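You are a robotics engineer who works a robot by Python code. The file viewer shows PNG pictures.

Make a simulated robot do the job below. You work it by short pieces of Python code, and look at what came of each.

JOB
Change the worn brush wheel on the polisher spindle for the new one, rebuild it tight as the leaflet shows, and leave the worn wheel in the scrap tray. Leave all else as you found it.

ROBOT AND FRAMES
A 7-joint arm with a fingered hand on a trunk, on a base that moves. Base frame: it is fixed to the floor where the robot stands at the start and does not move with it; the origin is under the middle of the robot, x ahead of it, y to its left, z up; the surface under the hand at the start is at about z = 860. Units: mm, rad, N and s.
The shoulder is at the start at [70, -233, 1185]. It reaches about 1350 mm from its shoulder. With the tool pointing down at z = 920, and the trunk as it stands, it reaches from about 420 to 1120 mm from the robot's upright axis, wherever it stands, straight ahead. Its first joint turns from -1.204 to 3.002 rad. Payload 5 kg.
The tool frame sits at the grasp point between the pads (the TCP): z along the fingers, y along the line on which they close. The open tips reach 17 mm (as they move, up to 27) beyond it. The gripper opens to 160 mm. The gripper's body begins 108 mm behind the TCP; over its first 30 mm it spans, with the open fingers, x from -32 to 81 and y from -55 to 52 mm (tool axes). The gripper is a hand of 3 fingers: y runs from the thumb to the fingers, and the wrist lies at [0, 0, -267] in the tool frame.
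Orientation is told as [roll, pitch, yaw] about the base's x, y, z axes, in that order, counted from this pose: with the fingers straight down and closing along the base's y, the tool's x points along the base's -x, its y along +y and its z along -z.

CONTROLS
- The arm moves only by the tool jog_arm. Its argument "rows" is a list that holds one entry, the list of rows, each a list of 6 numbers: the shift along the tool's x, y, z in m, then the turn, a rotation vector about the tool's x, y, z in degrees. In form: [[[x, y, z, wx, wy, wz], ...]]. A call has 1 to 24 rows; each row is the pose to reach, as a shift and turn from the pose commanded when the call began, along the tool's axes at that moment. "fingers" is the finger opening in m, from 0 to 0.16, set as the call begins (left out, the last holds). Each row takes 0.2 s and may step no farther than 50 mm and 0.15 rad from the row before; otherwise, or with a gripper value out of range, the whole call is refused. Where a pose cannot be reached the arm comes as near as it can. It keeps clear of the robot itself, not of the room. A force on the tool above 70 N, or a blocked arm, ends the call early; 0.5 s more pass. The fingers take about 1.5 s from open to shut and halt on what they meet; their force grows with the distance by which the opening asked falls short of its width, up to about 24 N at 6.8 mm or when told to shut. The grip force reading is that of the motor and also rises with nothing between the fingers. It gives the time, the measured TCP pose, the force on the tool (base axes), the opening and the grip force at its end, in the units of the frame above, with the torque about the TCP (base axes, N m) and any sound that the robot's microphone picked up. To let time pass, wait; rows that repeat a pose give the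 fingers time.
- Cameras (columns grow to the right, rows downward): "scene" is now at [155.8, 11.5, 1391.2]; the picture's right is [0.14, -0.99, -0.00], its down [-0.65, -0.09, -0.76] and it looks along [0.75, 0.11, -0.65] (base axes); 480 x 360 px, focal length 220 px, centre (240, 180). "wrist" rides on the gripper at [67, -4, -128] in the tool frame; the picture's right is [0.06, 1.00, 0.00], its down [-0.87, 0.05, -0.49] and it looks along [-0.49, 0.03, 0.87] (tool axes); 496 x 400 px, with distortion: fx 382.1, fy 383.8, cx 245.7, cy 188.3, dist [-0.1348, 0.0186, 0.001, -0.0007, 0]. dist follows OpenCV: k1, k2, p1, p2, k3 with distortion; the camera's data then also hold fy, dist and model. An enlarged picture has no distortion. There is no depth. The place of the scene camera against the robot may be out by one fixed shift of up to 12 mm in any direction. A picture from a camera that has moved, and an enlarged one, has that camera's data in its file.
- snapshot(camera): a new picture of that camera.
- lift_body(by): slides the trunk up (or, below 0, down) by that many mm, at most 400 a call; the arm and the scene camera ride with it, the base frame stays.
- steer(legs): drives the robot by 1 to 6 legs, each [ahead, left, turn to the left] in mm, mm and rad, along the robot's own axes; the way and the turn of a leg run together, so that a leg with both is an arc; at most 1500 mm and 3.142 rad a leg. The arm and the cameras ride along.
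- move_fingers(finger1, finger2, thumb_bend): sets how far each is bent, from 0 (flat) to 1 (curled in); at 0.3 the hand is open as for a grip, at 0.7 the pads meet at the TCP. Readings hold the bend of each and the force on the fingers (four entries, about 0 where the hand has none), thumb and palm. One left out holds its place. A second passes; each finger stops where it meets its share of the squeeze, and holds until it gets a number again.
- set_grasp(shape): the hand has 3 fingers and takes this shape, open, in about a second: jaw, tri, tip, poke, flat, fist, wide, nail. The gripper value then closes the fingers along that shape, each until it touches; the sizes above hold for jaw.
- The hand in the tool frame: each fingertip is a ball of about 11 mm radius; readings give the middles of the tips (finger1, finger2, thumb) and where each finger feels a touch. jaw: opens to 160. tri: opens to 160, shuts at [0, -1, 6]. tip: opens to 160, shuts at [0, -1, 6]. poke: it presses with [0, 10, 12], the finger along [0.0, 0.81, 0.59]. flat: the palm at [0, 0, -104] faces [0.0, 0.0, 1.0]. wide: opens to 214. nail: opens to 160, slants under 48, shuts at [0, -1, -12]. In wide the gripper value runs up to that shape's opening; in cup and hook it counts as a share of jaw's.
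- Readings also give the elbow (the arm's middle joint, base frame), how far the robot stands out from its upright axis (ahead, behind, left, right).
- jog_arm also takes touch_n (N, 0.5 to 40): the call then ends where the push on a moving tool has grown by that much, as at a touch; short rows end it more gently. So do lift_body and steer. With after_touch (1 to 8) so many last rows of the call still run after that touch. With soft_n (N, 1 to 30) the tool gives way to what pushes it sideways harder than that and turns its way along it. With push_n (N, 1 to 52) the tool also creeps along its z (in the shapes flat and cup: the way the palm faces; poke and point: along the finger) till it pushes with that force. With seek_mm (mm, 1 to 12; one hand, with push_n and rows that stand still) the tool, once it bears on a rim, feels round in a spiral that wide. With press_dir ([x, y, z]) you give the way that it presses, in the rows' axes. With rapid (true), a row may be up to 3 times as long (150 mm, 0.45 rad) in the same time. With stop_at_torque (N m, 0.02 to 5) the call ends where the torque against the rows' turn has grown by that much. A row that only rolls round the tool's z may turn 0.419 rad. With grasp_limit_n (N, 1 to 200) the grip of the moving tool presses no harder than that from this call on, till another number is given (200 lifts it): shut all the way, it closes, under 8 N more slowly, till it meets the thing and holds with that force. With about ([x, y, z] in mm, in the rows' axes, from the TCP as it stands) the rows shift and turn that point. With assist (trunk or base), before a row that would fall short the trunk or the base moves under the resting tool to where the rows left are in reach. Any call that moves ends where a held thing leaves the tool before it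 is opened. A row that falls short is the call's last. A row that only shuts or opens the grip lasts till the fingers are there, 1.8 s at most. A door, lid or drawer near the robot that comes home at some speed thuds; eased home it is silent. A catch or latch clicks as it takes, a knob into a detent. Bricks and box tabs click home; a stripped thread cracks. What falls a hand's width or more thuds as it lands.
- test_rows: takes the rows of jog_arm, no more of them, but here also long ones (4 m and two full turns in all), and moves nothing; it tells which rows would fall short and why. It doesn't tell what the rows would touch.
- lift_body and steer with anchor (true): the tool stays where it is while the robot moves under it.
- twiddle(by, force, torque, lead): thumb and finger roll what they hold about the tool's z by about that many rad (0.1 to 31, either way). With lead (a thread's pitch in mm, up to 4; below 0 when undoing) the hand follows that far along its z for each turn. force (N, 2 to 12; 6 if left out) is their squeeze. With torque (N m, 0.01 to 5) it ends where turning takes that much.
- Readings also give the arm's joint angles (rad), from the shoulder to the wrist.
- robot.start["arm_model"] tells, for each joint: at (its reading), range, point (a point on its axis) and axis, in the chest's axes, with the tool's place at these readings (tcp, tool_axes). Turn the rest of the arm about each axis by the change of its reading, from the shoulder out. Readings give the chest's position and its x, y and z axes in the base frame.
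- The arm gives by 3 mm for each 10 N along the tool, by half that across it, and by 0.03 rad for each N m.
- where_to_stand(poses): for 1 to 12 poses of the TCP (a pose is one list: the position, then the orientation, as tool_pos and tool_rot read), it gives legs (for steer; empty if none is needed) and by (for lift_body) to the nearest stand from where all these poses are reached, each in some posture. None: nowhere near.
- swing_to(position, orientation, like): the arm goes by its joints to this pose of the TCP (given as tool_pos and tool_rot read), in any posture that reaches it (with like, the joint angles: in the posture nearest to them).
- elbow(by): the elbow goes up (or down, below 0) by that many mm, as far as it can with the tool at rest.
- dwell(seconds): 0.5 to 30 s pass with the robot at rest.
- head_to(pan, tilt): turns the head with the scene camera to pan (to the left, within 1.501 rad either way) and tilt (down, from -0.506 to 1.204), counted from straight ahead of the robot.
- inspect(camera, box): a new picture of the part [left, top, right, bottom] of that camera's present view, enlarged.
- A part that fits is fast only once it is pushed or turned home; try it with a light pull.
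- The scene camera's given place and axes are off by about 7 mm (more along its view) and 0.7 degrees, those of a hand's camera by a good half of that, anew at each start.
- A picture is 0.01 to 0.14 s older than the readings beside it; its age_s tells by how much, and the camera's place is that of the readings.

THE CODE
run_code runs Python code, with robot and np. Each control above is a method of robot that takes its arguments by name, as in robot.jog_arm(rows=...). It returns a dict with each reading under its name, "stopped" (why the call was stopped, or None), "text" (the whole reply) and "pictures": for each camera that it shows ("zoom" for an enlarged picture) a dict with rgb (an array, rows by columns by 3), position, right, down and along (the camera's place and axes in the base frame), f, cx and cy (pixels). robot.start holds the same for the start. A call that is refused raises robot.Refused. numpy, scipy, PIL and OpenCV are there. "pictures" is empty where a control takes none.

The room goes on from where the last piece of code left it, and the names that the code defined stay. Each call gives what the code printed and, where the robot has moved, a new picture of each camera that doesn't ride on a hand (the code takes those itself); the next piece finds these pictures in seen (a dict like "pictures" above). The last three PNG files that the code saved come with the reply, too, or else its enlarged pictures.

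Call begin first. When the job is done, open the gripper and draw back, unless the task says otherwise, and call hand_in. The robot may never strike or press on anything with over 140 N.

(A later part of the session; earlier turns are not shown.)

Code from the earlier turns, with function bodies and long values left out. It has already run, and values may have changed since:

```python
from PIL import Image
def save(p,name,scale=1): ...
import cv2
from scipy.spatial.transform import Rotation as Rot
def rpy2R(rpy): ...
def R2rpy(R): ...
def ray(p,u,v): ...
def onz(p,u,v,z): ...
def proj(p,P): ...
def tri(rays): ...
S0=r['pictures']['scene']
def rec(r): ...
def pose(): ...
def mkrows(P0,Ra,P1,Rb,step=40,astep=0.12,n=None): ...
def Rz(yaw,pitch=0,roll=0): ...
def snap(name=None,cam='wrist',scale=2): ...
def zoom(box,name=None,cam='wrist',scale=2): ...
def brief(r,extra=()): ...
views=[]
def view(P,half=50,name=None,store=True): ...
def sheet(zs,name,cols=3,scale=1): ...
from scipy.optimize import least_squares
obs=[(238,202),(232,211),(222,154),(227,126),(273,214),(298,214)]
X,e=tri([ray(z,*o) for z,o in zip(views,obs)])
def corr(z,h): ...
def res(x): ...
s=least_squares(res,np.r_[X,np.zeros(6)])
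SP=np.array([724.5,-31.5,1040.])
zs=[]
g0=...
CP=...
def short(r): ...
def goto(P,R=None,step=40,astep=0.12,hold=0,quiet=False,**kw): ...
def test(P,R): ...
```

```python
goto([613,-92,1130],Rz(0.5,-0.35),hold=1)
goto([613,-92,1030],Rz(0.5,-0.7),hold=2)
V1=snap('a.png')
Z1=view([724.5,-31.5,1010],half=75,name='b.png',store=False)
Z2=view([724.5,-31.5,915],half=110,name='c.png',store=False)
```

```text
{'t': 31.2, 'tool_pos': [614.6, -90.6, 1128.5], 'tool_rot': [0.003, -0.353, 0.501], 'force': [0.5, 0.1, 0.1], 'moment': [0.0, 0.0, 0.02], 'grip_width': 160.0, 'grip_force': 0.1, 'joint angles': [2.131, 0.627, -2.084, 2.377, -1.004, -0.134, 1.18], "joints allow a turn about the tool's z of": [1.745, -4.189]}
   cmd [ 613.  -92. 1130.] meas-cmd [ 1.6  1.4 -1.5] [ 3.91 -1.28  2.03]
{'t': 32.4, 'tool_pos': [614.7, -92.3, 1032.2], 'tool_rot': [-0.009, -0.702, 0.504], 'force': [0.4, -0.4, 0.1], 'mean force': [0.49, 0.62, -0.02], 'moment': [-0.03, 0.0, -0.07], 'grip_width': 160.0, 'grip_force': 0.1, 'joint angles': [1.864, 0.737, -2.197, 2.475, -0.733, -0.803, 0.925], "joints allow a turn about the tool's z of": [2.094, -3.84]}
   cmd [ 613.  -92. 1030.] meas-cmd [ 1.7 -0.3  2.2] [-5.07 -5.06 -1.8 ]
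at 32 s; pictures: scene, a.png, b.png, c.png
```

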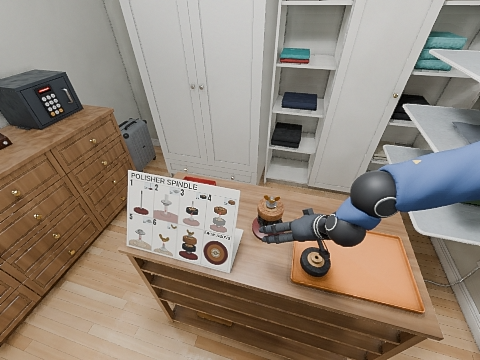

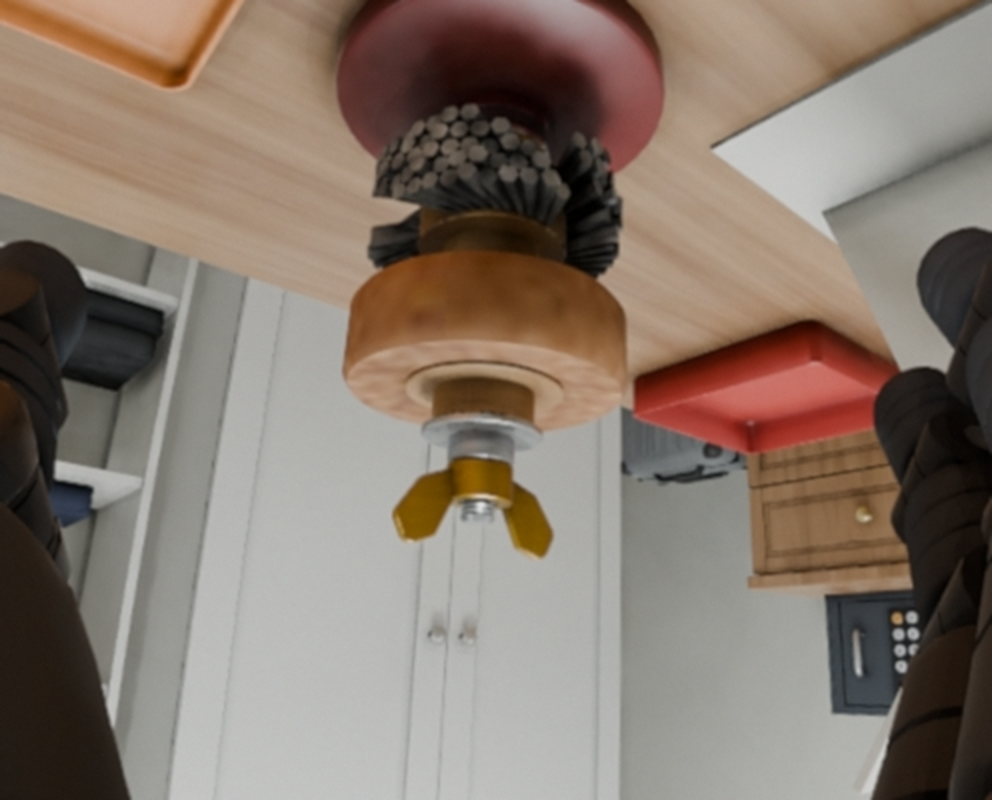

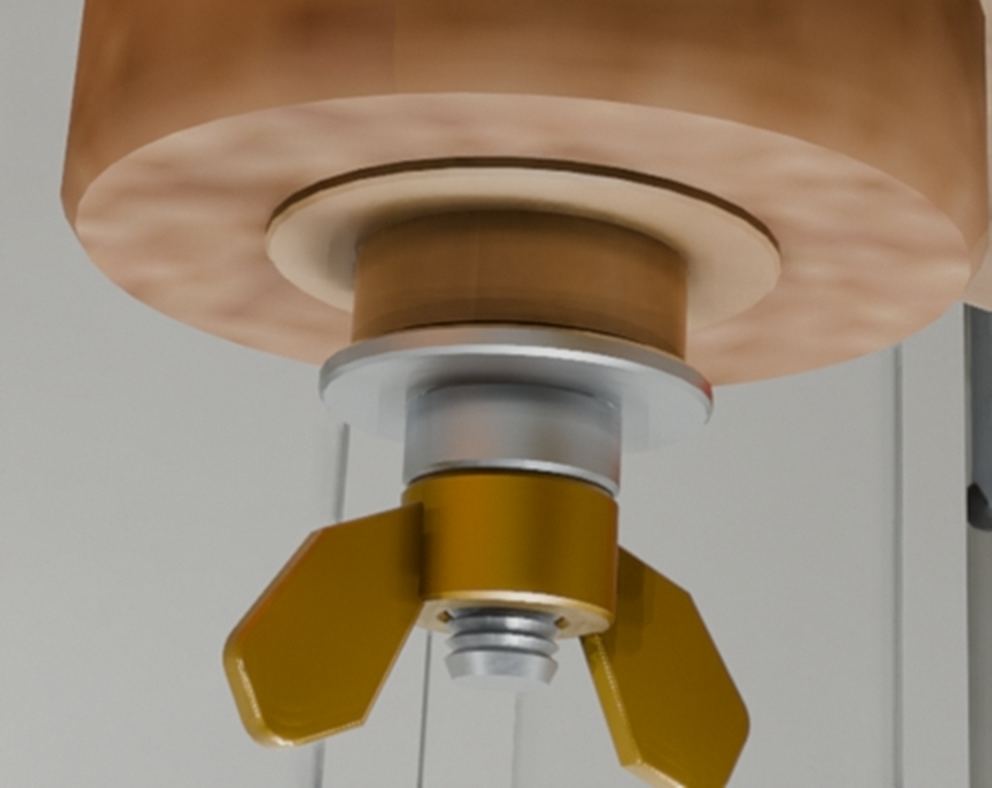

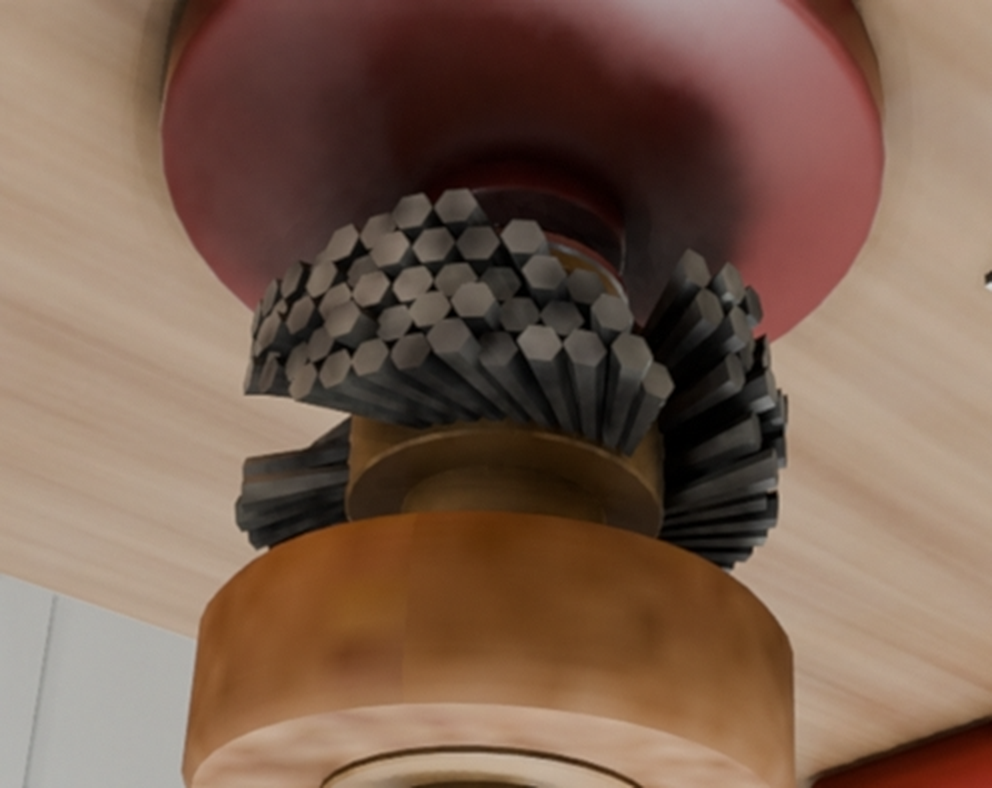

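```python
H=s.x[3:].copy()
views.append(Z1); obs.append((501/2,676/2))
for z in zs[:3]: pass
s=least_squares(res,s.x); print(s.x[:6],s.x[6:]*1000); H=s.x[3:].copy(); SP=s.x[:3].copy()
def rz(z,u,v,ax=None,sc=2):
    ax=SP if ax is None else ax
    o,d=ray(corr(z,H),u/sc,v/sc)
    dh=d[:2]; t=((ax[:2]-o[:2])@dh)/(dh@dh); P=o+t*d
    return round(float(np.cross(dh/np.linalg.norm(dh),P[:2]-ax[:2])),1), round(float(P[2]),1)
def front(z,u,v,rad,ax=None,sc=2):
    ax=SP if ax is None else ax
    o,d=ray(corr(z,H),u/sc,v/sc); a=d[:2]@d[:2]; b=2*d[:2]@(o[:2]-ax[:2]); c=(o[:2]-ax[:2])@(o[:2]-ax[:2])-rad**2
    t=(-b-np.sqrt(b*b-4*a*c))/(2*a); return round(float((o+t*d)[2]),1)
for n,pts in dict(sp=[(445,660),(557,668)],sptop=[(452,675),(551,680)],nuttop=[(614,620)],nutbot=[(402,497),(619,505)],flange=[(319,383),(713,405)],hub=[(357,255),(689,275)],plate=[(265,240),(781,262)],wheel=[(62,195),(986,245)]).items():
    print(n,[rz(Z1,*p) for p in pts])
print('nut top',front(Z1,510,598,11),'nut bot',front(Z1,512,470,11),'fl collar bot',front(Z1,513,384,11),'fl top',front(Z1,516,345,20),'fl bot',front(Z1,517,326,20),'hub bot',front(Z1,521,210,17),'plate top',front(Z1,522,166,27),'wheel top',front(Z1,525,94,48))
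print('threads',[front(Z1,503,v,6) for v in (612,632,652)])
print('wheel bot',front(Z2,495,512,49),'worn plate top',front(Z2,505,428,27), [rz(Z2,*p) for p in [(346,490),(664,510),(162,130),(885,150),(236,510),(788,420),(625,265)]])
print('bristle',front(Z2,455,190,48),front(Z2,455,350,48))
# wings
for u,v in [(224,655),(262,745),(362,725),(316,533),(420,505),(749,725),(690,595),(620,765)]:
    o,d=ray(corr(Z1,H),u/2,v/2); t=(SP[0]-o[0])/d[0]; print(o+t*d-[SP[0],SP[1],0])
z=zs[0]
print(onz(corr(z,H),20,195,1051)-SP)
z=views[0]; a=onz(corr(z,H),45,205,1051);b=onz(corr(z,H),428,228,1051); print(a,b,np.arctan2(*(b-a)[1::-1]))
```

```text
[ 724.47  -31.62 1045.13   -3.82   -1.34   -0.64] [ 3.15 -2.89 -0.14]
sp [(-6.0, 1043.9), (5.7, 1044.1)]
sptop [(-5.1, 1045.4), (5.2, 1045.3)]
nuttop [(11.5, 1038.8)]
nutbot [(-11.6, 1026.9), (11.5, 1026.5)]
flange [(-21.4, 1015.2), (21.2, 1015.2)]
hub [(-18.5, 1000.3), (18.2, 1000.4)]
plate [(-28.6, 999.8), (28.2, 998.9)]
wheel [(-50.7, 998.3), (50.2, 998.1)]
nut top 1039.2 nut bot 1025.9 fl collar bot 1016.8 fl top 1015.3 fl bot 1013.3 hub bot 999.7 plate top 998.7 wheel top 999.7
threads [1039.7, 1041.7, 1043.8]
wheel bot 969.8 worn plate top 941.7 [(-28.6, 941.2), (28.3, 941.5), (-68.7, 877.7), (68.4, 872.3), (-47.2, 949.5), (50.0, 925.7), (20.1, 888.3)]
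bristle 911.1 941.3
[   0.    -31.31 1047.22]
[   0.    -26.41 1055.36]
[   0.    -15.71 1052.14]
[   0.    -22.53 1033.65]
[   0.    -10.89 1028.81]
[   0.     31.62 1046.45]
[   0.     23.31 1033.25]
[   0.     15.04 1052.64]
[  0.8  -28.15   5.87]
[ 725.32  -60.38 1051.  ] [ 725.07   -2.59 1051.  ] 1.5750095163822737
at 32 s; pictures: none, as the robot has not moved
```

```python
goto([613,-92,1130],Rz(0.5,-0.35),quiet=True)
goto([724.5,-31.6,1130],Rz(0),hold=1)
def grip(w,n=1,**kw):
    r=rec(robot.jog_arm(rows=[[[0,0,0,0,0,0]]*n],fingers=w/1000,**kw)); return r
ims=[]
for sh in ('tri','tip','nail','jaw'):
    r=rec(robot.set_grasp(shape=sh))
    for w in (110,70,40,20,0):
        r=grip(w); print(sh,w,r['grip_width'],r['grip_force'],r['bend'],r['fingertips'])
        if w==20: ims.append(snap())
sheet(ims,'a.png',cols=2)
```

```text
{'t': 36.7, 'tool_pos': [725.2, -31.6, 1131.2], 'tool_rot': [0.001, -0.004, 0.004], 'force': [0.3, -0.4, -0.3], 'moment': [0.01, -0.02, 0.01], 'grip_width': 160.0, 'grip_force': 0.0, 'joint angles': [2.044, 0.367, -2.037, 1.869, -1.171, 0.328, 1.466], "joints allow a turn about the tool's z of": [1.571, -4.538]}
   cmd [ 724.5  -31.6 1130. ] meas-cmd [ 0.7 -0.   1.2] [ 1.01 -4.    4.  ]
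tri 110 107.9 0.1 [0.43, 0.43, 0.43] [[14.6, 63.7, 7.4], [-14.9, 63.7, 7.1], [-0.1, -65.6, 4.6]]
tri 70 67.3 0.0 [0.54, 0.54, 0.53] [[15.1, 43.8, 6.1], [-15.1, 43.4, 5.8], [0.1, -46.3, 5.1]]
tri 40 37.9 0.1 [0.6, 0.6, 0.6] [[14.9, 28.8, 6.9], [-14.6, 29.2, 6.2], [0.2, -30.7, 4.9]]
tri 20 19.4 0.0 [0.65, 0.65, 0.65] [[15.4, 19.9, 5.4], [-15.2, 20.5, 5.7], [0.1, -22.1, 5.0]]
tri 0 0.0 23.9 [0.72, 0.72, 0.71] [[15.0, 5.4, 4.5], [-14.6, 4.5, 4.9], [0.1, -4.2, 2.2]]
tip 110 108.5 0.1 [0.43, 0.43, 0.43] [[14.3, 64.2, 6.6], [-15.3, 64.2, 6.8], [0.1, -65.7, 5.4]]
tip 70 68.6 0.2 [0.53, 0.53, 0.53] [[15.2, 43.6, 6.0], [-15.0, 43.6, 5.8], [-0.2, -46.3, 4.2]]
tip 40 38.2 0.0 [0.61, 0.61, 0.61] [[14.7, 29.3, 6.3], [-14.9, 28.5, 6.5], [0.6, -30.1, 4.8]]
tip 20 18.9 0.1 [0.66, 0.66, 0.65] [[14.9, 18.1, 6.0], [-14.7, 17.5, 6.0], [-1.0, -20.6, 4.2]]
tip 0 0.0 24.0 [0.72, 0.72, 0.7] [[14.8, 6.0, 5.3], [-15.5, 6.0, 5.5], [-1.1, -4.8, 3.2]]
nail 110 106.8 0.0 [0.44, 0.44, 0.43] [[16.0, 63.7, 7.8], [-15.0, 63.3, 6.4], [-0.1, -65.5, 4.4]]
nail 70 70.3 0.1 [0.54, 0.54, 0.52] [[15.4, 43.6, 5.3], [-14.6, 44.7, 4.9], [-0.1, -46.3, 3.4]]
nail 40 39.8 0.0 [0.66, 0.66, 0.5] [[14.6, 28.5, -11.7], [-14.3, 29.3, -11.4], [0.0, -32.5, -13.5]]
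nail 20 18.8 0.0 [0.71, 0.71, 0.56] [[15.6, 17.9, -11.4], [-15.4, 18.7, -12.5], [0.0, -21.0, -15.1]]
nail 0 0.1 23.8 [0.76, 0.76, 0.85] [[15.0, 4.4, -13.3], [-15.1, 5.2, -13.6], [0.1, -8.2, -15.9]]
jaw 110 109.7 0.1 [0.43, 0.43, 0.43] [[15.4, 65.1, 6.5], [-14.8, 65.1, 7.9], [0.1, -66.9, 4.8]]
jaw 70 69.6 0.0 [0.53, 0.53, 0.52] [[14.9, 44.7, 6.1], [-15.6, 45.6, 5.3], [0.1, -46.9, 4.8]]
jaw 40 38.5 0.0 [0.6, 0.6, 0.6] [[15.4, 30.0, 8.0], [-15.5, 30.2, 7.6], [-0.5, -31.2, 4.4]]
jaw 20 20.3 0.2 [0.65, 0.65, 0.64] [[15.3, 20.0, 7.1], [-14.9, 20.2, 6.9], [-0.5, -21.4, 3.6]]
jaw 0 0.1 24.1 [0.72, 0.72, 0.7] [[15.2, 4.4, 4.4], [-15.0, 3.3, 5.1], [-0.1, -6.8, 3.4]]
at 69 s; pictures: scene, a.png
```

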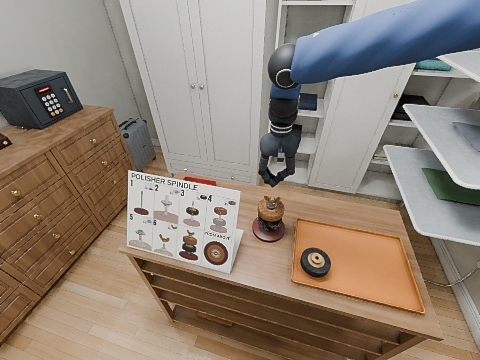

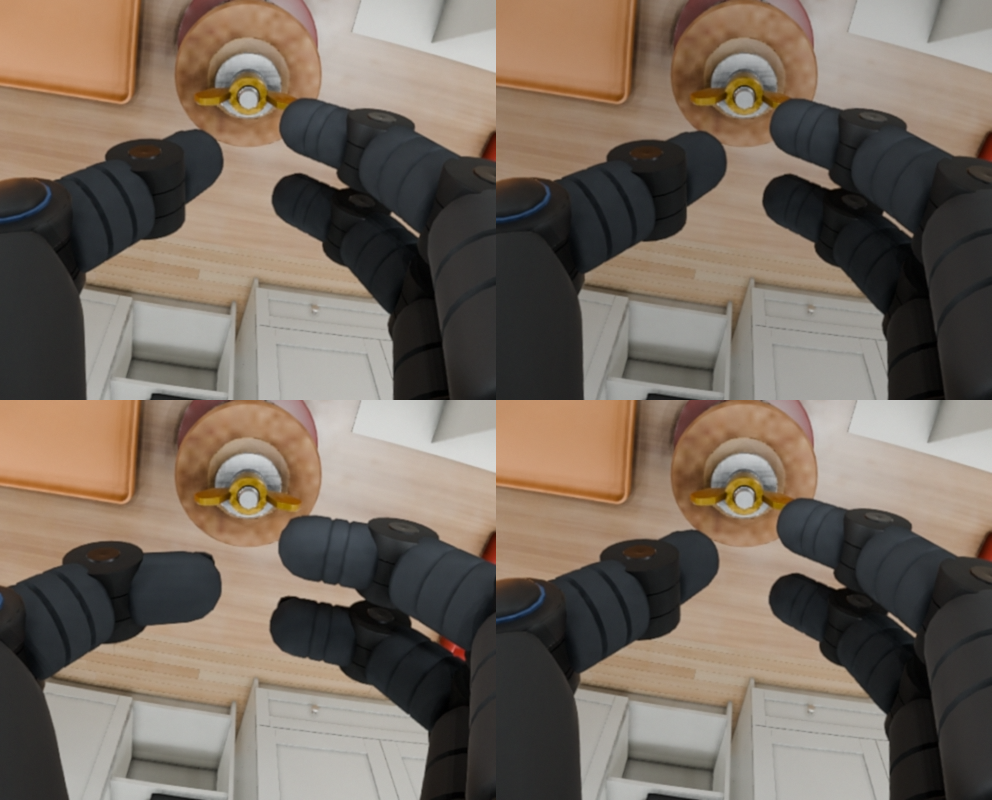

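```python
print('leaflet corner',tri([ray(S0,241,129),ray(corr(views[0],H)|{k:views[0]['full'][k] for k in ('f','fy','cx','cy','dist')},912/2,28/2)]))
grip(76)
goto([SP[0],SP[1],1100],Rz(1.57),astep=0.14,hold=1)
goto([SP[0],SP[1],1030],Rz(1.57),step=15,hold=2)
snap('a.png')
r=goto([SP[0],SP[1],1008],Rz(1.57),step=1.5,touch_n=2.5); print(r['text'])
r=goto([SP[0],SP[1],1039],Rz(1.57),step=15,hold=2)
snap('b.png')
```

```text
leaflet corner (array([ 661.28,   79.04, 1122.58]), [0.8705950883404342, 0.8705950883405846])
{'t': 74.9, 'tool_pos': [726.0, -30.7, 1101.5], 'tool_rot': [-0.001, 0.001, 1.57], 'force': [-0.6, 0.2, -0.2], 'moment': [0.04, -0.01, 0.01], 'grip_width': 75.6, 'grip_force': 0.1, 'joint angles': [2.117, 0.298, -2.217, 1.88, -0.977, 0.358, -0.052], "joints allow a turn about the tool's z of": [3.142, -2.967]}
   cmd [ 724.47  -31.62 1100.  ] meas-cmd [1.53 0.92 1.5 ] [-1. -1.  0.]
{'t': 76.5, 'tool_pos': [724.4, -29.8, 1029.9], 'tool_rot': [-0.005, -0.004, 1.569], 'force': [-1.5, -0.1, -0.2], 'mean force': [0.4, -0.17, 0.0], 'moment': [-0.01, -0.05, 0.01], 'grip_width': 75.6, 'grip_force': 0.1, 'joint angles': [1.998, 0.305, -2.204, 1.868, -0.984, 0.243, -0.063], "joints allow a turn about the tool's z of": [3.142, -2.967]}
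   cmd [ 724.47  -31.62 1030.  ] meas-cmd [-0.07  1.82 -0.1 ] [ 3.99 -5.01 -1.01]
{'stopped': "stopped in row 13: the force on the tool changed by as much as was asked; the commanded pose now lies on the row's line, as far along as the tool got", 't': 79.5, 'tool_pos': [723.8, -30.1, 1014.5], 'tool_rot': [-0.005, -0.002, 1.569], 'force': [0.1, -0.5, 1.9], 'moment': [0.01, -0.03, -0.02], 'grip_width': 75.4, 'grip_force': 0.1, 'touch': [[15.3, 46.0, 16.2], [-14.0, 45.9, 16.3], [-0.3, -50.5, 16.0]], 'joint angles': [1.976, 0.302, -2.21, 1.859, -0.979, 0.225, -0.068], "joints allow a turn about the tool's z of": [3.142, -2.967], 'stopped in row 13': "the force on the tool changed by as much as was asked; the commanded pose now lies on the row's line, as far along as the tool got"}
   cmd [ 723.8  -30.1 1014.5] meas-cmd [0. 0. 0.] [0. 0. 0.]
t: 79.5
tool_pos: [723.8, -30.1, 1014.5]
tool_rot: [-0.005, -0.002, 1.569]
force: [0.1, -0.5, 1.9]
moment: [0.01, -0.03, -0.02]
grip_width: 75.4
grip_force: 0.1
shape: jaw
bend: [0.51, 0.51, 0.51]
finger forces: [0.5, 0.2, 0.0, 0.1, 0.2, 0.1]
fingertips: [[15.4, 48.4, 5.9], [-15.0, 48.2, 6.0], [-0.1, -50.0, 4.0]]
touch: [[15.3, 46.0, 16.2], [-14.0, 45.9, 16.3], [-0.3, -50.5, 16.0]]
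joint angles: [1.976, 0.302, -2.21, 1.859, -0.979, 0.225, -0.068]
elbow: [577.8, -371.8, 1598.1]
joints allow a turn about the tool's z of: [3.142, -2.967]
trunk travel left (down, up): [-794.0, 146.0]
robot x, y, heading: [0.6, -4.0, -0.004]
stands out: [816.0, 280.0, 280.0, 465.0]
chest position: [7.7, -4.1, 1403.1]
chest axes: [[1.0, 0.0, -0.0049], [0.0, 1.0, 0.0026], [0.0049, -0.0026, 1.0]]
head pan, tilt: [0.138, 0.707]
stopped in row 13: the force on the tool changed by as much as was asked; the commanded pose now lies on the row's line, as far along as the tool got
{'t': 80.5, 'tool_pos': [724.3, -29.8, 1037.2], 'tool_rot': [0.003, -0.003, 1.569], 'force': [-0.5, 0.1, -0.2], 'mean force': [-0.31, -0.47, 0.43], 'moment': [0.01, -0.01, 0.0], 'grip_width': 76.0, 'grip_force': 0.1, 'joint angles': [2.0, 0.311, -2.19, 1.862, -1.0, 0.26, -0.07], "joints allow a turn about the tool's z of": [3.142, -2.967]}
   cmd [ 724.47  -31.62 1039.  ] meas-cmd [-0.17  1.82 -1.8 ] [ 3.  3. -1.]
at 80 s; pictures: scene, a.png, b.png
```

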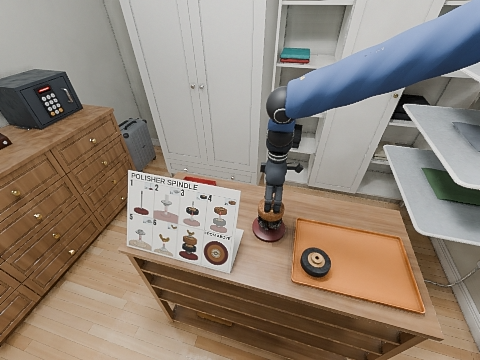

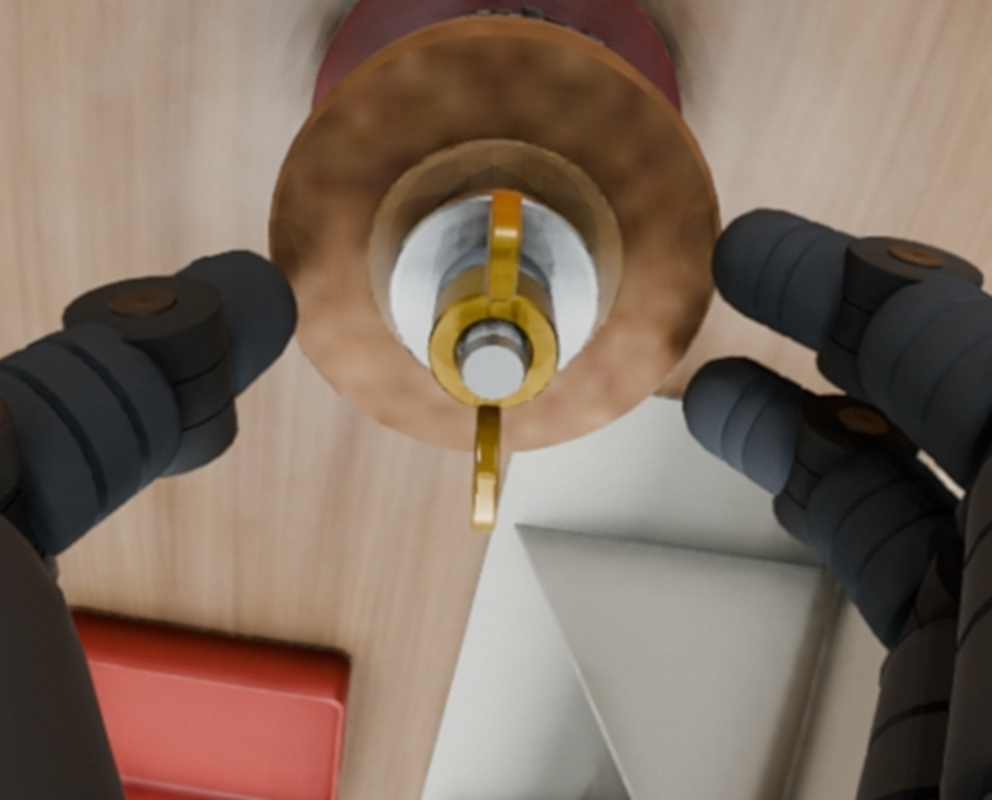

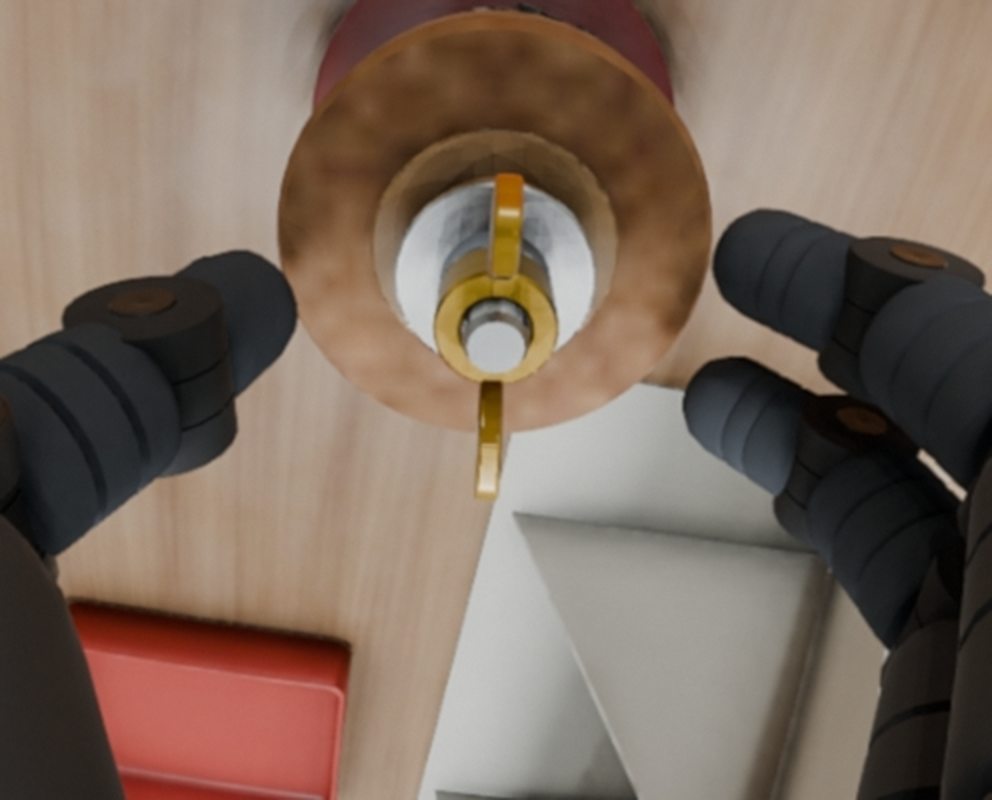

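```python
allv=views+zs
CT=np.mean([z['R'].T@(z['position']-z['tcp']) for z in allv],0)
M=np.mean([z['R'].T@np.stack([z['right'],z['down'],z['along']],1) for z in allv],0); U,_,Vt=np.linalg.svd(M); CA=U@Vt
print(CT,CA)
def toolcam(z):
    q=dict(z); A=Rot.from_rotvec(H[3:6]).as_matrix()@CA
    q['position']=CT+H[:3]; q['right'],q['down'],q['along']=A.T
    return q
def est(z=None):
    # best estimate of true tool pose from reading and camera data
    P,R=pose()
    if z is None: return P,R
    C=np.stack([z['right'],z['down'],z['along']],1); U,_,Vt=np.linalg.svd(C@CA.T*0.7+R*0.3); R2=U@Vt
    return 0.5*P+0.5*(z['position']-R2@CT),R2
def tview(Pt,half=45,name=None):
    full=toolcam(views[0]['full']); u,v=proj(full,Pt)[0]
    hw=half; hh=half*400/496
    u=np.clip(u,hw,496-hw); v=np.clip(v,hh,400-hh)
    z=dict(zoom([u-hw,v-hh,u+hw,v+hh],name)); z['tcp'],z['R']=est(z); return z
def circ(z,c,rad,axis=(0,0,1),n=72):
    a=np.array(axis,float);a/=np.linalg.norm(a); e1=np.cross(a,[0,1,0]);e1/=np.linalg.norm(e1);e2=np.cross(a,e1)
    t=np.linspace(0,2*np.pi,n); return proj(z,np.array(c)+rad*(np.outer(np.cos(t),e1)+np.outer(np.sin(t),e2)))
def overlay(z,curves,name=None,sc=2):
    im=cv2.resize(np.asarray(z['rgb']).astype(np.uint8),None,fx=sc,fy=sc,interpolation=cv2.INTER_CUBIC)
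    for c in curves:
        for p in c: cv2.circle(im,(int(round(p[0]*sc)),int(round(p[1]*sc))),1,(0,255,0),-1)
    if name: Image.fromarray(im).save(name)
    return im
z=tview([0,0,-7],half=60)
Pt=z['R'].T@(SP-z['tcp']); print(Pt,z['tcp'])
q=toolcam(z)
overlay(z,[circ(q,Pt,5),circ(q,Pt+[0,0,6],11.5),circ(q,Pt+[0,0,30],21.4)],'a.png')
```

```text
[  67.51   -4.32 -127.21] [[ 0.06 -0.87 -0.49]
 [ 1.    0.05  0.03]
 [-0.   -0.49  0.87]]
[ 1.51  0.53 -7.92] [ 724.98  -30.08 1037.22]
at 80 s; pictures: a.png
```

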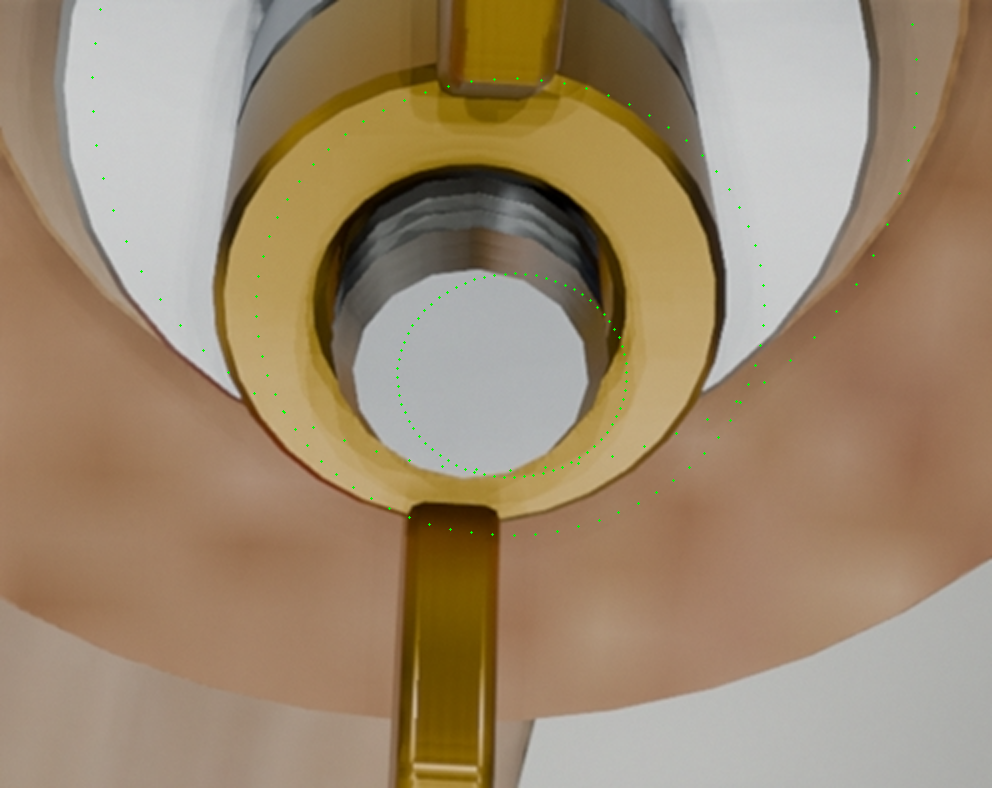

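```python
def blob(z,seed,tol=7):
    im=cv2.GaussianBlur(np.asarray(z['rgb']).astype(np.uint8),(3,3),0)
    m=np.zeros((im.shape[0]+2,im.shape[1]+2),np.uint8)
    cv2.floodFill(im.copy(),m,(int(seed[0]),int(seed[1])),0,(tol,)*3,(tol,)*3,4|cv2.FLOODFILL_MASK_ONLY|cv2.FLOODFILL_FIXED_RANGE|(1<<8))
    m=cv2.morphologyEx(m[1:-1,1:-1],cv2.MORPH_OPEN,np.ones((5,5),np.uint8))
    cs,_=cv2.findContours(m,cv2.RETR_EXTERNAL,cv2.CHAIN_APPROX_NONE)
    c=max(cs,key=cv2.contourArea)[:,0,:].astype(float)
    return c
def fitcirc(q,pts,zplane):
    P=np.array([onz(q,u,v,zplane) for u,v in pts])[:,:2]
    c=P.mean(0); s_=least_squares(lambda x:np.linalg.norm(P-x[:2],axis=1)-x[2],[c[0],c[1],np.linalg.norm(P-c,axis=1).mean()],loss='soft_l1',f_scale=0.1)
    return s_.x,np.std(s_.fun)
def sptop(half=45,tol=10):
    P,R=pose(); Pt=R.T@(SP-P); z=tview(Pt,half); q=toolcam(z); Pt=z['R'].T@(SP-z['tcp'])
    c=blob(z,proj(q,Pt)[0],tol); x,sd=fitcirc(q,c[::2],Pt[2])
    z['uv']=proj(q,[x[0],x[1],Pt[2]])[0]; z['c']=c; z['Pt']=np.array([x[0],x[1],Pt[2]]); z['rad']=x[2]; z['sd']=sd
    return z
cal=[]
for zz in (1041,1085):
  for yaw in ((1.57,2.4,3.14,3.9,4.4,3.5,2.0,0.8,0.,-0.8,-1.4,0.4) if zz<1050 else (0.4,-1.2,0.0,1.57,3.14,4.3,2.4,1.57)):
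    # go by way of small angle steps so that the turn direction is fixed
    y0=getattr(sptop,'yaw',1.57)
    for y in np.linspace(y0,yaw,int(np.ceil(abs(yaw-y0)/2.5))+1)[1:] if abs(yaw-y0)>1e-3 else [yaw]:
        r=goto([SP[0],SP[1],zz],Rz(y),astep=0.14,hold=2,quiet=True)
        assert not r['stopped'] and not short(r), r['text']
    sptop.yaw=yaw
    z=sptop(); cal.append(z); print(zz,yaw,z['Pt'],round(z['rad'],2),round(z['sd'],2),z['tcp']+z['R']@z['Pt'],z['tcp']-CP[0])
sheet([overlay(z,[z['c']],sc=1) for z in cal],'a.png',cols=5,scale=0.5)
```

```text
1041 1.57 [ 1.46 -0.25 -5.49] 4.93 0.04 [ 725.57  -31.85 1045.13] [ 0.83  1.24 -1.36]
1041 2.4 [-0.17 -0.39 -3.73] 4.96 0.05 [ 725.19  -30.85 1045.13] [0.58 0.37 0.4 ]
1041 3.14 [-1.39 -0.46 -2.7 ] 4.98 0.04 [ 725.08  -31.03 1045.14] [1.99 0.13 1.43]
1041 3.9 [ 0.86 -1.1  -4.91] 4.95 0.5 [ 725.19  -31.37 1045.13] [ 0.84 -1.14 -0.78]
1041 4.4 [ 1.29 -0.43 -4.67] 4.95 0.45 [ 725.8   -31.35 1045.13] [ 1.33 -1.11 -0.54]
1041 3.5 [ 0.91 -0.64 -4.04] 4.95 0.04 [ 725.47  -29.83 1045.13] [0.37 0.86 0.09]
1041 2.0 [-0.68 -0.17 -3.81] 4.93 0.04 [ 725.11  -30.62 1045.13] [0.75 0.3  0.33]
1041 0.8 [ 0.06  0.06 -4.65] 4.95 0.04 [ 725.36  -31.69 1045.13] [ 0.96 -0.05 -0.52]
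1041 0.0 [ 1.22 -0.46 -5.01] 4.95 0.04 [ 724.84  -31.47 1045.13] [ 1.57  0.63 -0.88]
1041 -0.8 [ 0.75  0.55 -3.47] 5.0 0.04 [ 724.75  -31.35 1045.13] [ 0.39 -0.65  0.66]
1041 -1.4 [ 0.32 -0.95 -3.4 ] 4.98 0.04 [ 725.55  -32.1  1045.13] [ 2.05 -0.62  0.73]
1041 0.4 [ 0.49  0.52 -4.41] 4.94 0.04 [ 725.11  -31.47 1045.13] [ 1.26 -0.12 -0.28]
1085 0.4 [-0.21  1.52 40.7 ] 4.89 0.04 [ 724.54  -31.35 1045.13] [ 0.5  -1.13  0.84]
1085 -1.2 [ 1.37  0.58 40.34] 4.9 0.04 [ 724.69  -31.51 1045.13] [ 0.31 -1.28  0.48]
1085 0.0 [ 0.83  1.03 39.86] 4.93 0.04 [ 724.9   -31.86 1045.14] [ 1.3 -1.1  0. ]
1085 1.57 [ 0.15 -0.12 40.29] 4.89 0.03 [ 725.13  -30.76 1045.14] [0.49 0.91 0.42]
1085 3.14 [ 0.76 -1.31 39.4 ] 4.89 0.04 [ 725.2   -30.74 1045.13] [ 0.06 -0.36 -0.46]
1085 4.3 [ 1.22 -1.13 40.09] 4.9 0.05 [ 724.93  -30.65 1045.13] [ 1.07 -0.54  0.22]
1085 2.4 [-0.62 -0.36 40.25] 4.9 0.04 [ 725.57  -30.64 1045.13] [1.46 0.13 0.38]
1085 1.57 [ 0.54 -0.19 40.15] 4.9 0.04 [ 726.22  -31.11 1045.14] [1.51 1.   0.28]
at 123 s; pictures: scene, a.png
```

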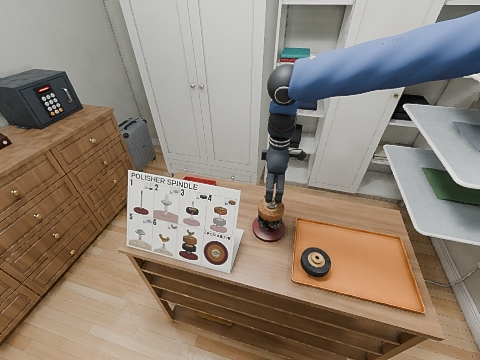

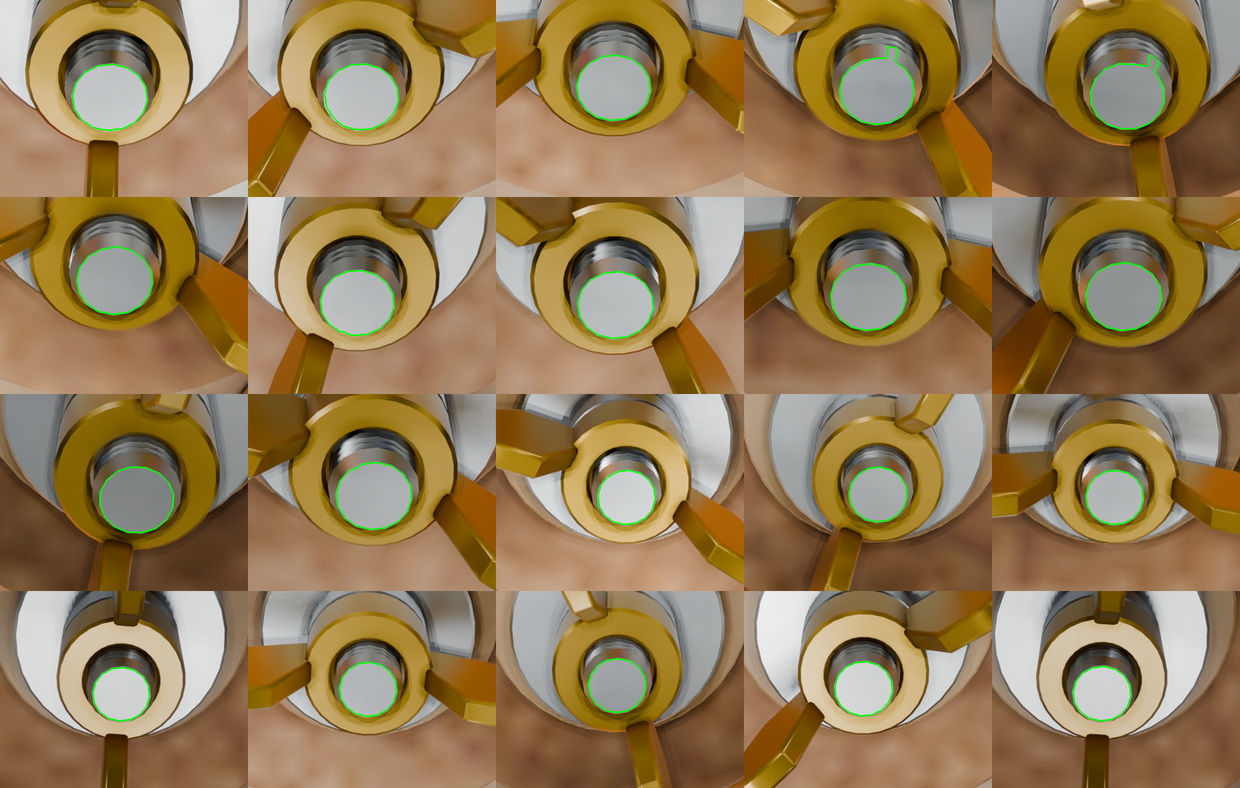

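```python
for z in views: z['tcp0']=z['tcp']
data=[(z,z['uv']) for z in cal]
def res2(x):
    global H
    H=x[3:]; out=[]
    for z,o in data:
        oo,d=ray(toolcam(z),*o); oo=z['tcp']+z['R']@oo; d=z['R']@d; out+=list(np.cross(x[:3]-oo,d)/0.6)
    for z,o in zip(views,obs):
        oo,d=ray(corr(z,H),*o); out+=list(np.cross(x[:3]-oo,d)/0.8)
    return np.r_[out,x[3:6]/3,x[6:9]/0.006,(x[2]-1044.5)/1.0]
s2=least_squares(res2,np.r_[SP,H]); H=s2.x[3:].copy(); SP=s2.x[:3].copy(); print(SP,H[:3],H[3:]*1000)
SPc=SP[:2]-[1.0,-0.1]
def at(yaw,z,off=(0,0),ax=None):
    ax=SPc if ax is None else ax
    R=Rz(yaw); return np.r_[ax,z]-R@np.array([off[0],off[1],0.]),R
goto(*at(1.57,1039,(0,2.0)),step=15,hold=2)
z=sptop(); print(z['Pt'])
r=grip(0,n=3,grasp_limit_n=10); brief(r,('fingertips','finger forces','bend'))
snap('a.png')
```

```text
[ 725.11  -31.19 1044.63] [-3.8  -1.22  0.19] [ 1.54 -4.28  0.68]
{'t': 124.7, 'tool_pos': [726.2, -31.5, 1038.9], 'tool_rot': [-0.001, -0.001, 1.573], 'force': [-0.2, 0.7, -0.1], 'mean force': [0.3, -0.11, -0.33], 'moment': [0.04, -0.01, 0.0], 'grip_width': 76.0, 'grip_force': 0.1, 'joint angles': [1.888, 0.372, -2.023, 1.845, -1.175, 0.192, -0.127], "joints allow a turn about the tool's z of": [3.142, -2.967]}
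   cmd [ 726.11  -31.09 1039.  ] meas-cmd [ 0.09 -0.41 -0.1 ] [ 1. -1.  3.]
[-1.35  0.89 -5.48]
{'t': 127.9, 'tool_pos': [726.0, -31.3, 1038.8], 'tool_rot': [-0.001, -0.001, 1.573], 'force': [-1.2, -0.3, 1.0], 'mean force': [0.03, -0.08, 0.16], 'moment': [0.01, 0.0, 0.0], 'grip_width': 11.6, 'grip_force': 7.5, 'bend': [0.69, 0.68, 0.66], 'finger forces': [2.7, 3.7, 0.0, 0.1, 5.7, 0.0], 'fingertips': [[15.7, 12.9, 6.2], [-15.5, 14.7, 6.8], [-0.1, -20.2, 4.8]], 'touch': [[8.7, 5.7, 6.1], [-9.4, 7.5, 7.1], [-1.6, -10.7, 4.7]], 'joint angles': [1.888, 0.372, -2.023, 1.845, -1.175, 0.192, -0.127], "joints allow a turn about the tool's z of": [3.142, -2.967]}
at 128 s; pictures: scene, a.png
```

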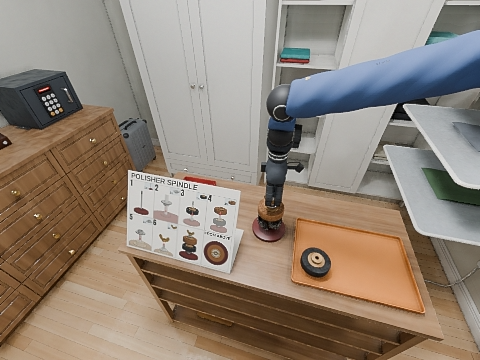

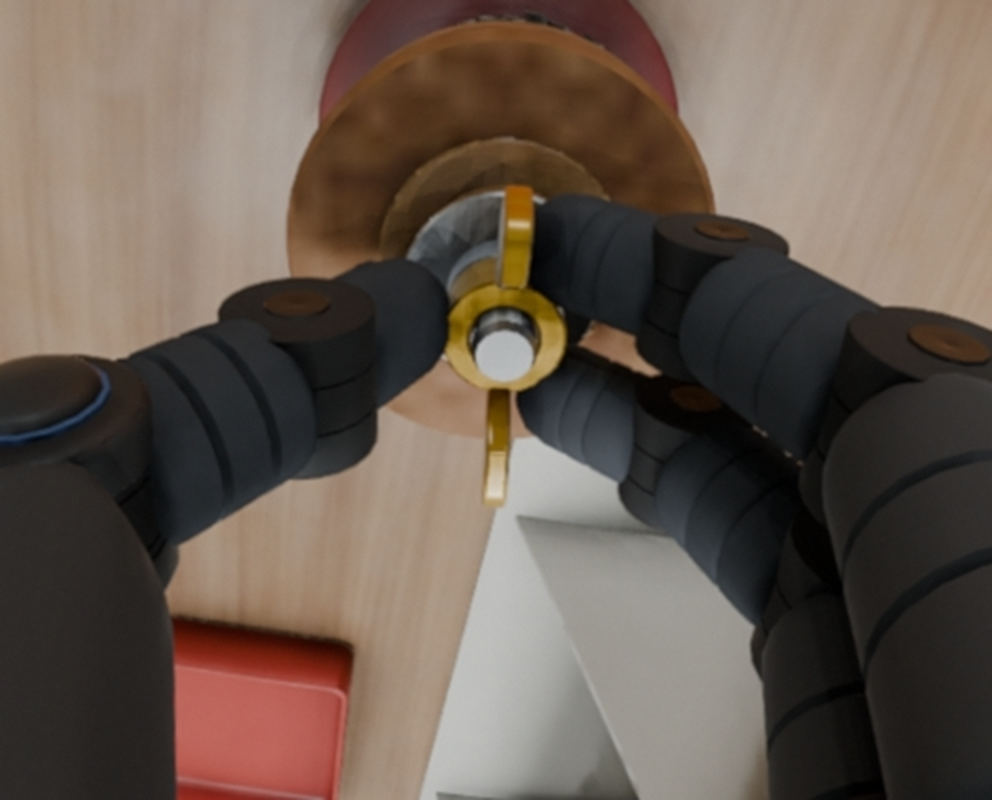

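```python
def path(poses,**kw):
    P0,Ra=CP
    rows=[[float(x) for x in np.r_[Ra.T@(np.array(P)-P0)/1000,np.degrees(Rot.from_matrix(Ra.T@R).as_rotvec())]] for P,R in poses]
    # unwrap rotation vectors past pi
    prev=np.zeros(3)
    for q in rows:
        w=np.array(q[3:]); a=np.linalg.norm(w)
        if a>1e-6:
            w=min([w,w-360*w/a,w+360*w/a],key=lambda u:np.linalg.norm(u-prev)); q[3:]=[float(x) for x in w]
        prev=w
    r=rec(robot.jog_arm(rows=[rows],**kw))
    if r['stopped'] or short(r) or 'push_n' in kw or 'soft_n' in kw: CP[0],CP[1]=pose()
    else: CP[0],CP[1]=np.array(poses[-1][0],float),poses[-1][1]
    return r
def turn(dyaw,dz=0,off=(0,0),astep=0.13,hold=0,**kw):
    P0,Ra=CP; c=P0+Ra@np.array([off[0],off[1],0.]); n=int(np.ceil(abs(dyaw)/astep)); ps=[]
    for i in range(1,n+1):
        R=Rot.from_rotvec([0,0,dyaw*i/n]).as_matrix()@Ra
        ps.append((c+[0,0,dz*i/n]-R@np.array([off[0],off[1],0.]),R))
    return path(ps+[ps[-1]]*hold,**kw)
def fm(r): return (r['stopped'],r['tool_rot'][2],r['tool_pos'],r.get('mean force',r['force']),r['moment'],r['grip_width'],r['finger forces'][:2]+r['finger forces'][4:5],[ (k,r[k]) for k in r if 'sound' in k or 'hear' in k])
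r=grip(0,n=3,grasp_limit_n=200); print(fm(r))
ims=[snap()]
for i in range(6):
    r=turn(0.06,0.02,off=(-1.2,0.9),astep=0.03,hold=2); print(fm(r))
    if i in (1,3,5): ims.append(snap())
    if abs(r['moment'][2])>1.2: break
sheet(ims,'a.png',cols=2)
```

```text
(None, 1.571, [726.0, -31.2, 1038.6], [-0.41, -0.21, -0.17], [-0.02, 0.03, 0.0], 11.5, [6.8, 7.4, 13.7], [])
(None, 1.628, [726.8, -31.4, 1038.0], [-1.75, -2.91, -0.2], [0.0, 0.05, -0.05], 12.2, [12.0, 12.3, 20.1], [])
(None, 1.686, [726.7, -30.9, 1038.1], [-1.83, -1.92, -1.23], [0.0, 0.07, -0.11], 12.2, [12.5, 12.6, 20.1], [])
(None, 1.751, [728.1, -29.5, 1038.6], [-3.68, 0.47, -2.07], [-0.07, 0.08, -0.15], 12.1, [13.6, 12.4, 18.8], [])
(None, 1.806, [727.9, -29.1, 1038.6], [-3.5, 0.49, -0.83], [-0.05, 0.07, -0.28], 12.0, [14.9, 12.4, 20.0], [])
(None, 1.862, [727.3, -30.5, 1038.4], [-4.06, -0.19, -0.19], [-0.07, 0.08, -0.32], 11.1, [16.2, 11.5, 20.2], [])
(None, 1.924, [727.2, -30.5, 1038.4], [-4.66, 1.56, 0.35], [-0.09, 0.06, -0.38], 10.6, [16.2, 12.3, 20.3], [])
at 135 s; pictures: scene, a.png
```

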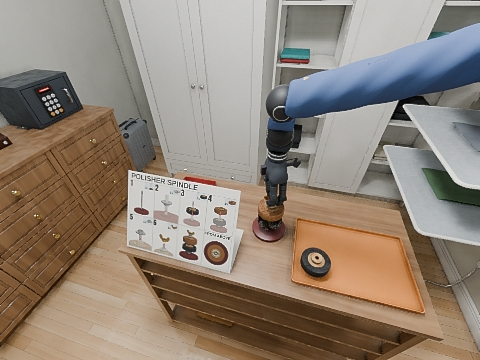

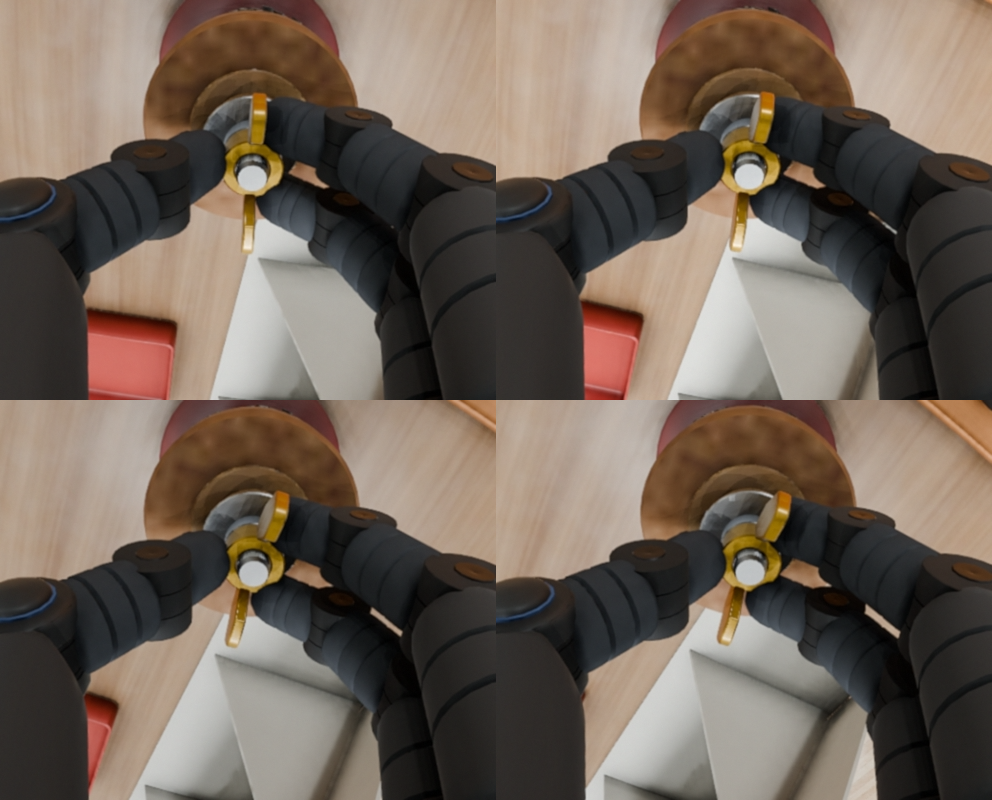

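```python
ims=[]
for i in range(8):
    r=turn(0.06,0.02,off=(-1.2,0.9),astep=0.03,hold=2); print(fm(r))
    if i%2: ims.append(snap())
    if abs(r['moment'][2])>1.2: break
sheet(ims,'a.png',cols=2)
```

```text
(None, 1.978, [727.2, -30.5, 1038.6], [-5.28, 2.35, 0.14], [-0.01, 0.05, -0.34], 10.6, [15.8, 12.4, 20.3], [])
(None, 2.041, [727.5, -30.3, 1038.5], [-6.44, 0.18, 0.34], [-0.07, 0.03, -0.24], 10.6, [15.8, 12.6, 19.7], [])
(None, 2.105, [727.7, -30.2, 1038.6], [-5.72, -1.17, -0.35], [-0.04, 0.04, -0.23], 10.5, [15.4, 12.8, 19.3], [])
(None, 2.167, [727.3, -30.1, 1038.5], [-5.98, -1.49, -0.14], [-0.04, 0.03, -0.17], 10.6, [15.1, 12.4, 19.6], [])
(None, 2.227, [727.1, -30.1, 1038.5], [-4.5, -1.24, -0.15], [0.01, -0.01, -0.08], 10.7, [14.3, 12.3, 19.7], [])
(None, 2.29, [727.0, -30.1, 1038.6], [-3.97, -0.15, -1.7], [0.02, 0.04, -0.03], 10.7, [14.1, 12.1, 19.7], [])
(None, 2.35, [727.0, -30.0, 1038.4], [-5.56, -0.61, -0.27], [-0.01, 0.06, -0.09], 10.8, [15.1, 12.8, 19.9], [])
(None, 2.409, [726.0, -28.3, 1039.1], [-5.59, -2.15, 0.11], [-0.03, 0.04, -0.05], 10.8, [15.5, 12.9, 19.4], [])
at 142 s; pictures: scene, a.png
```

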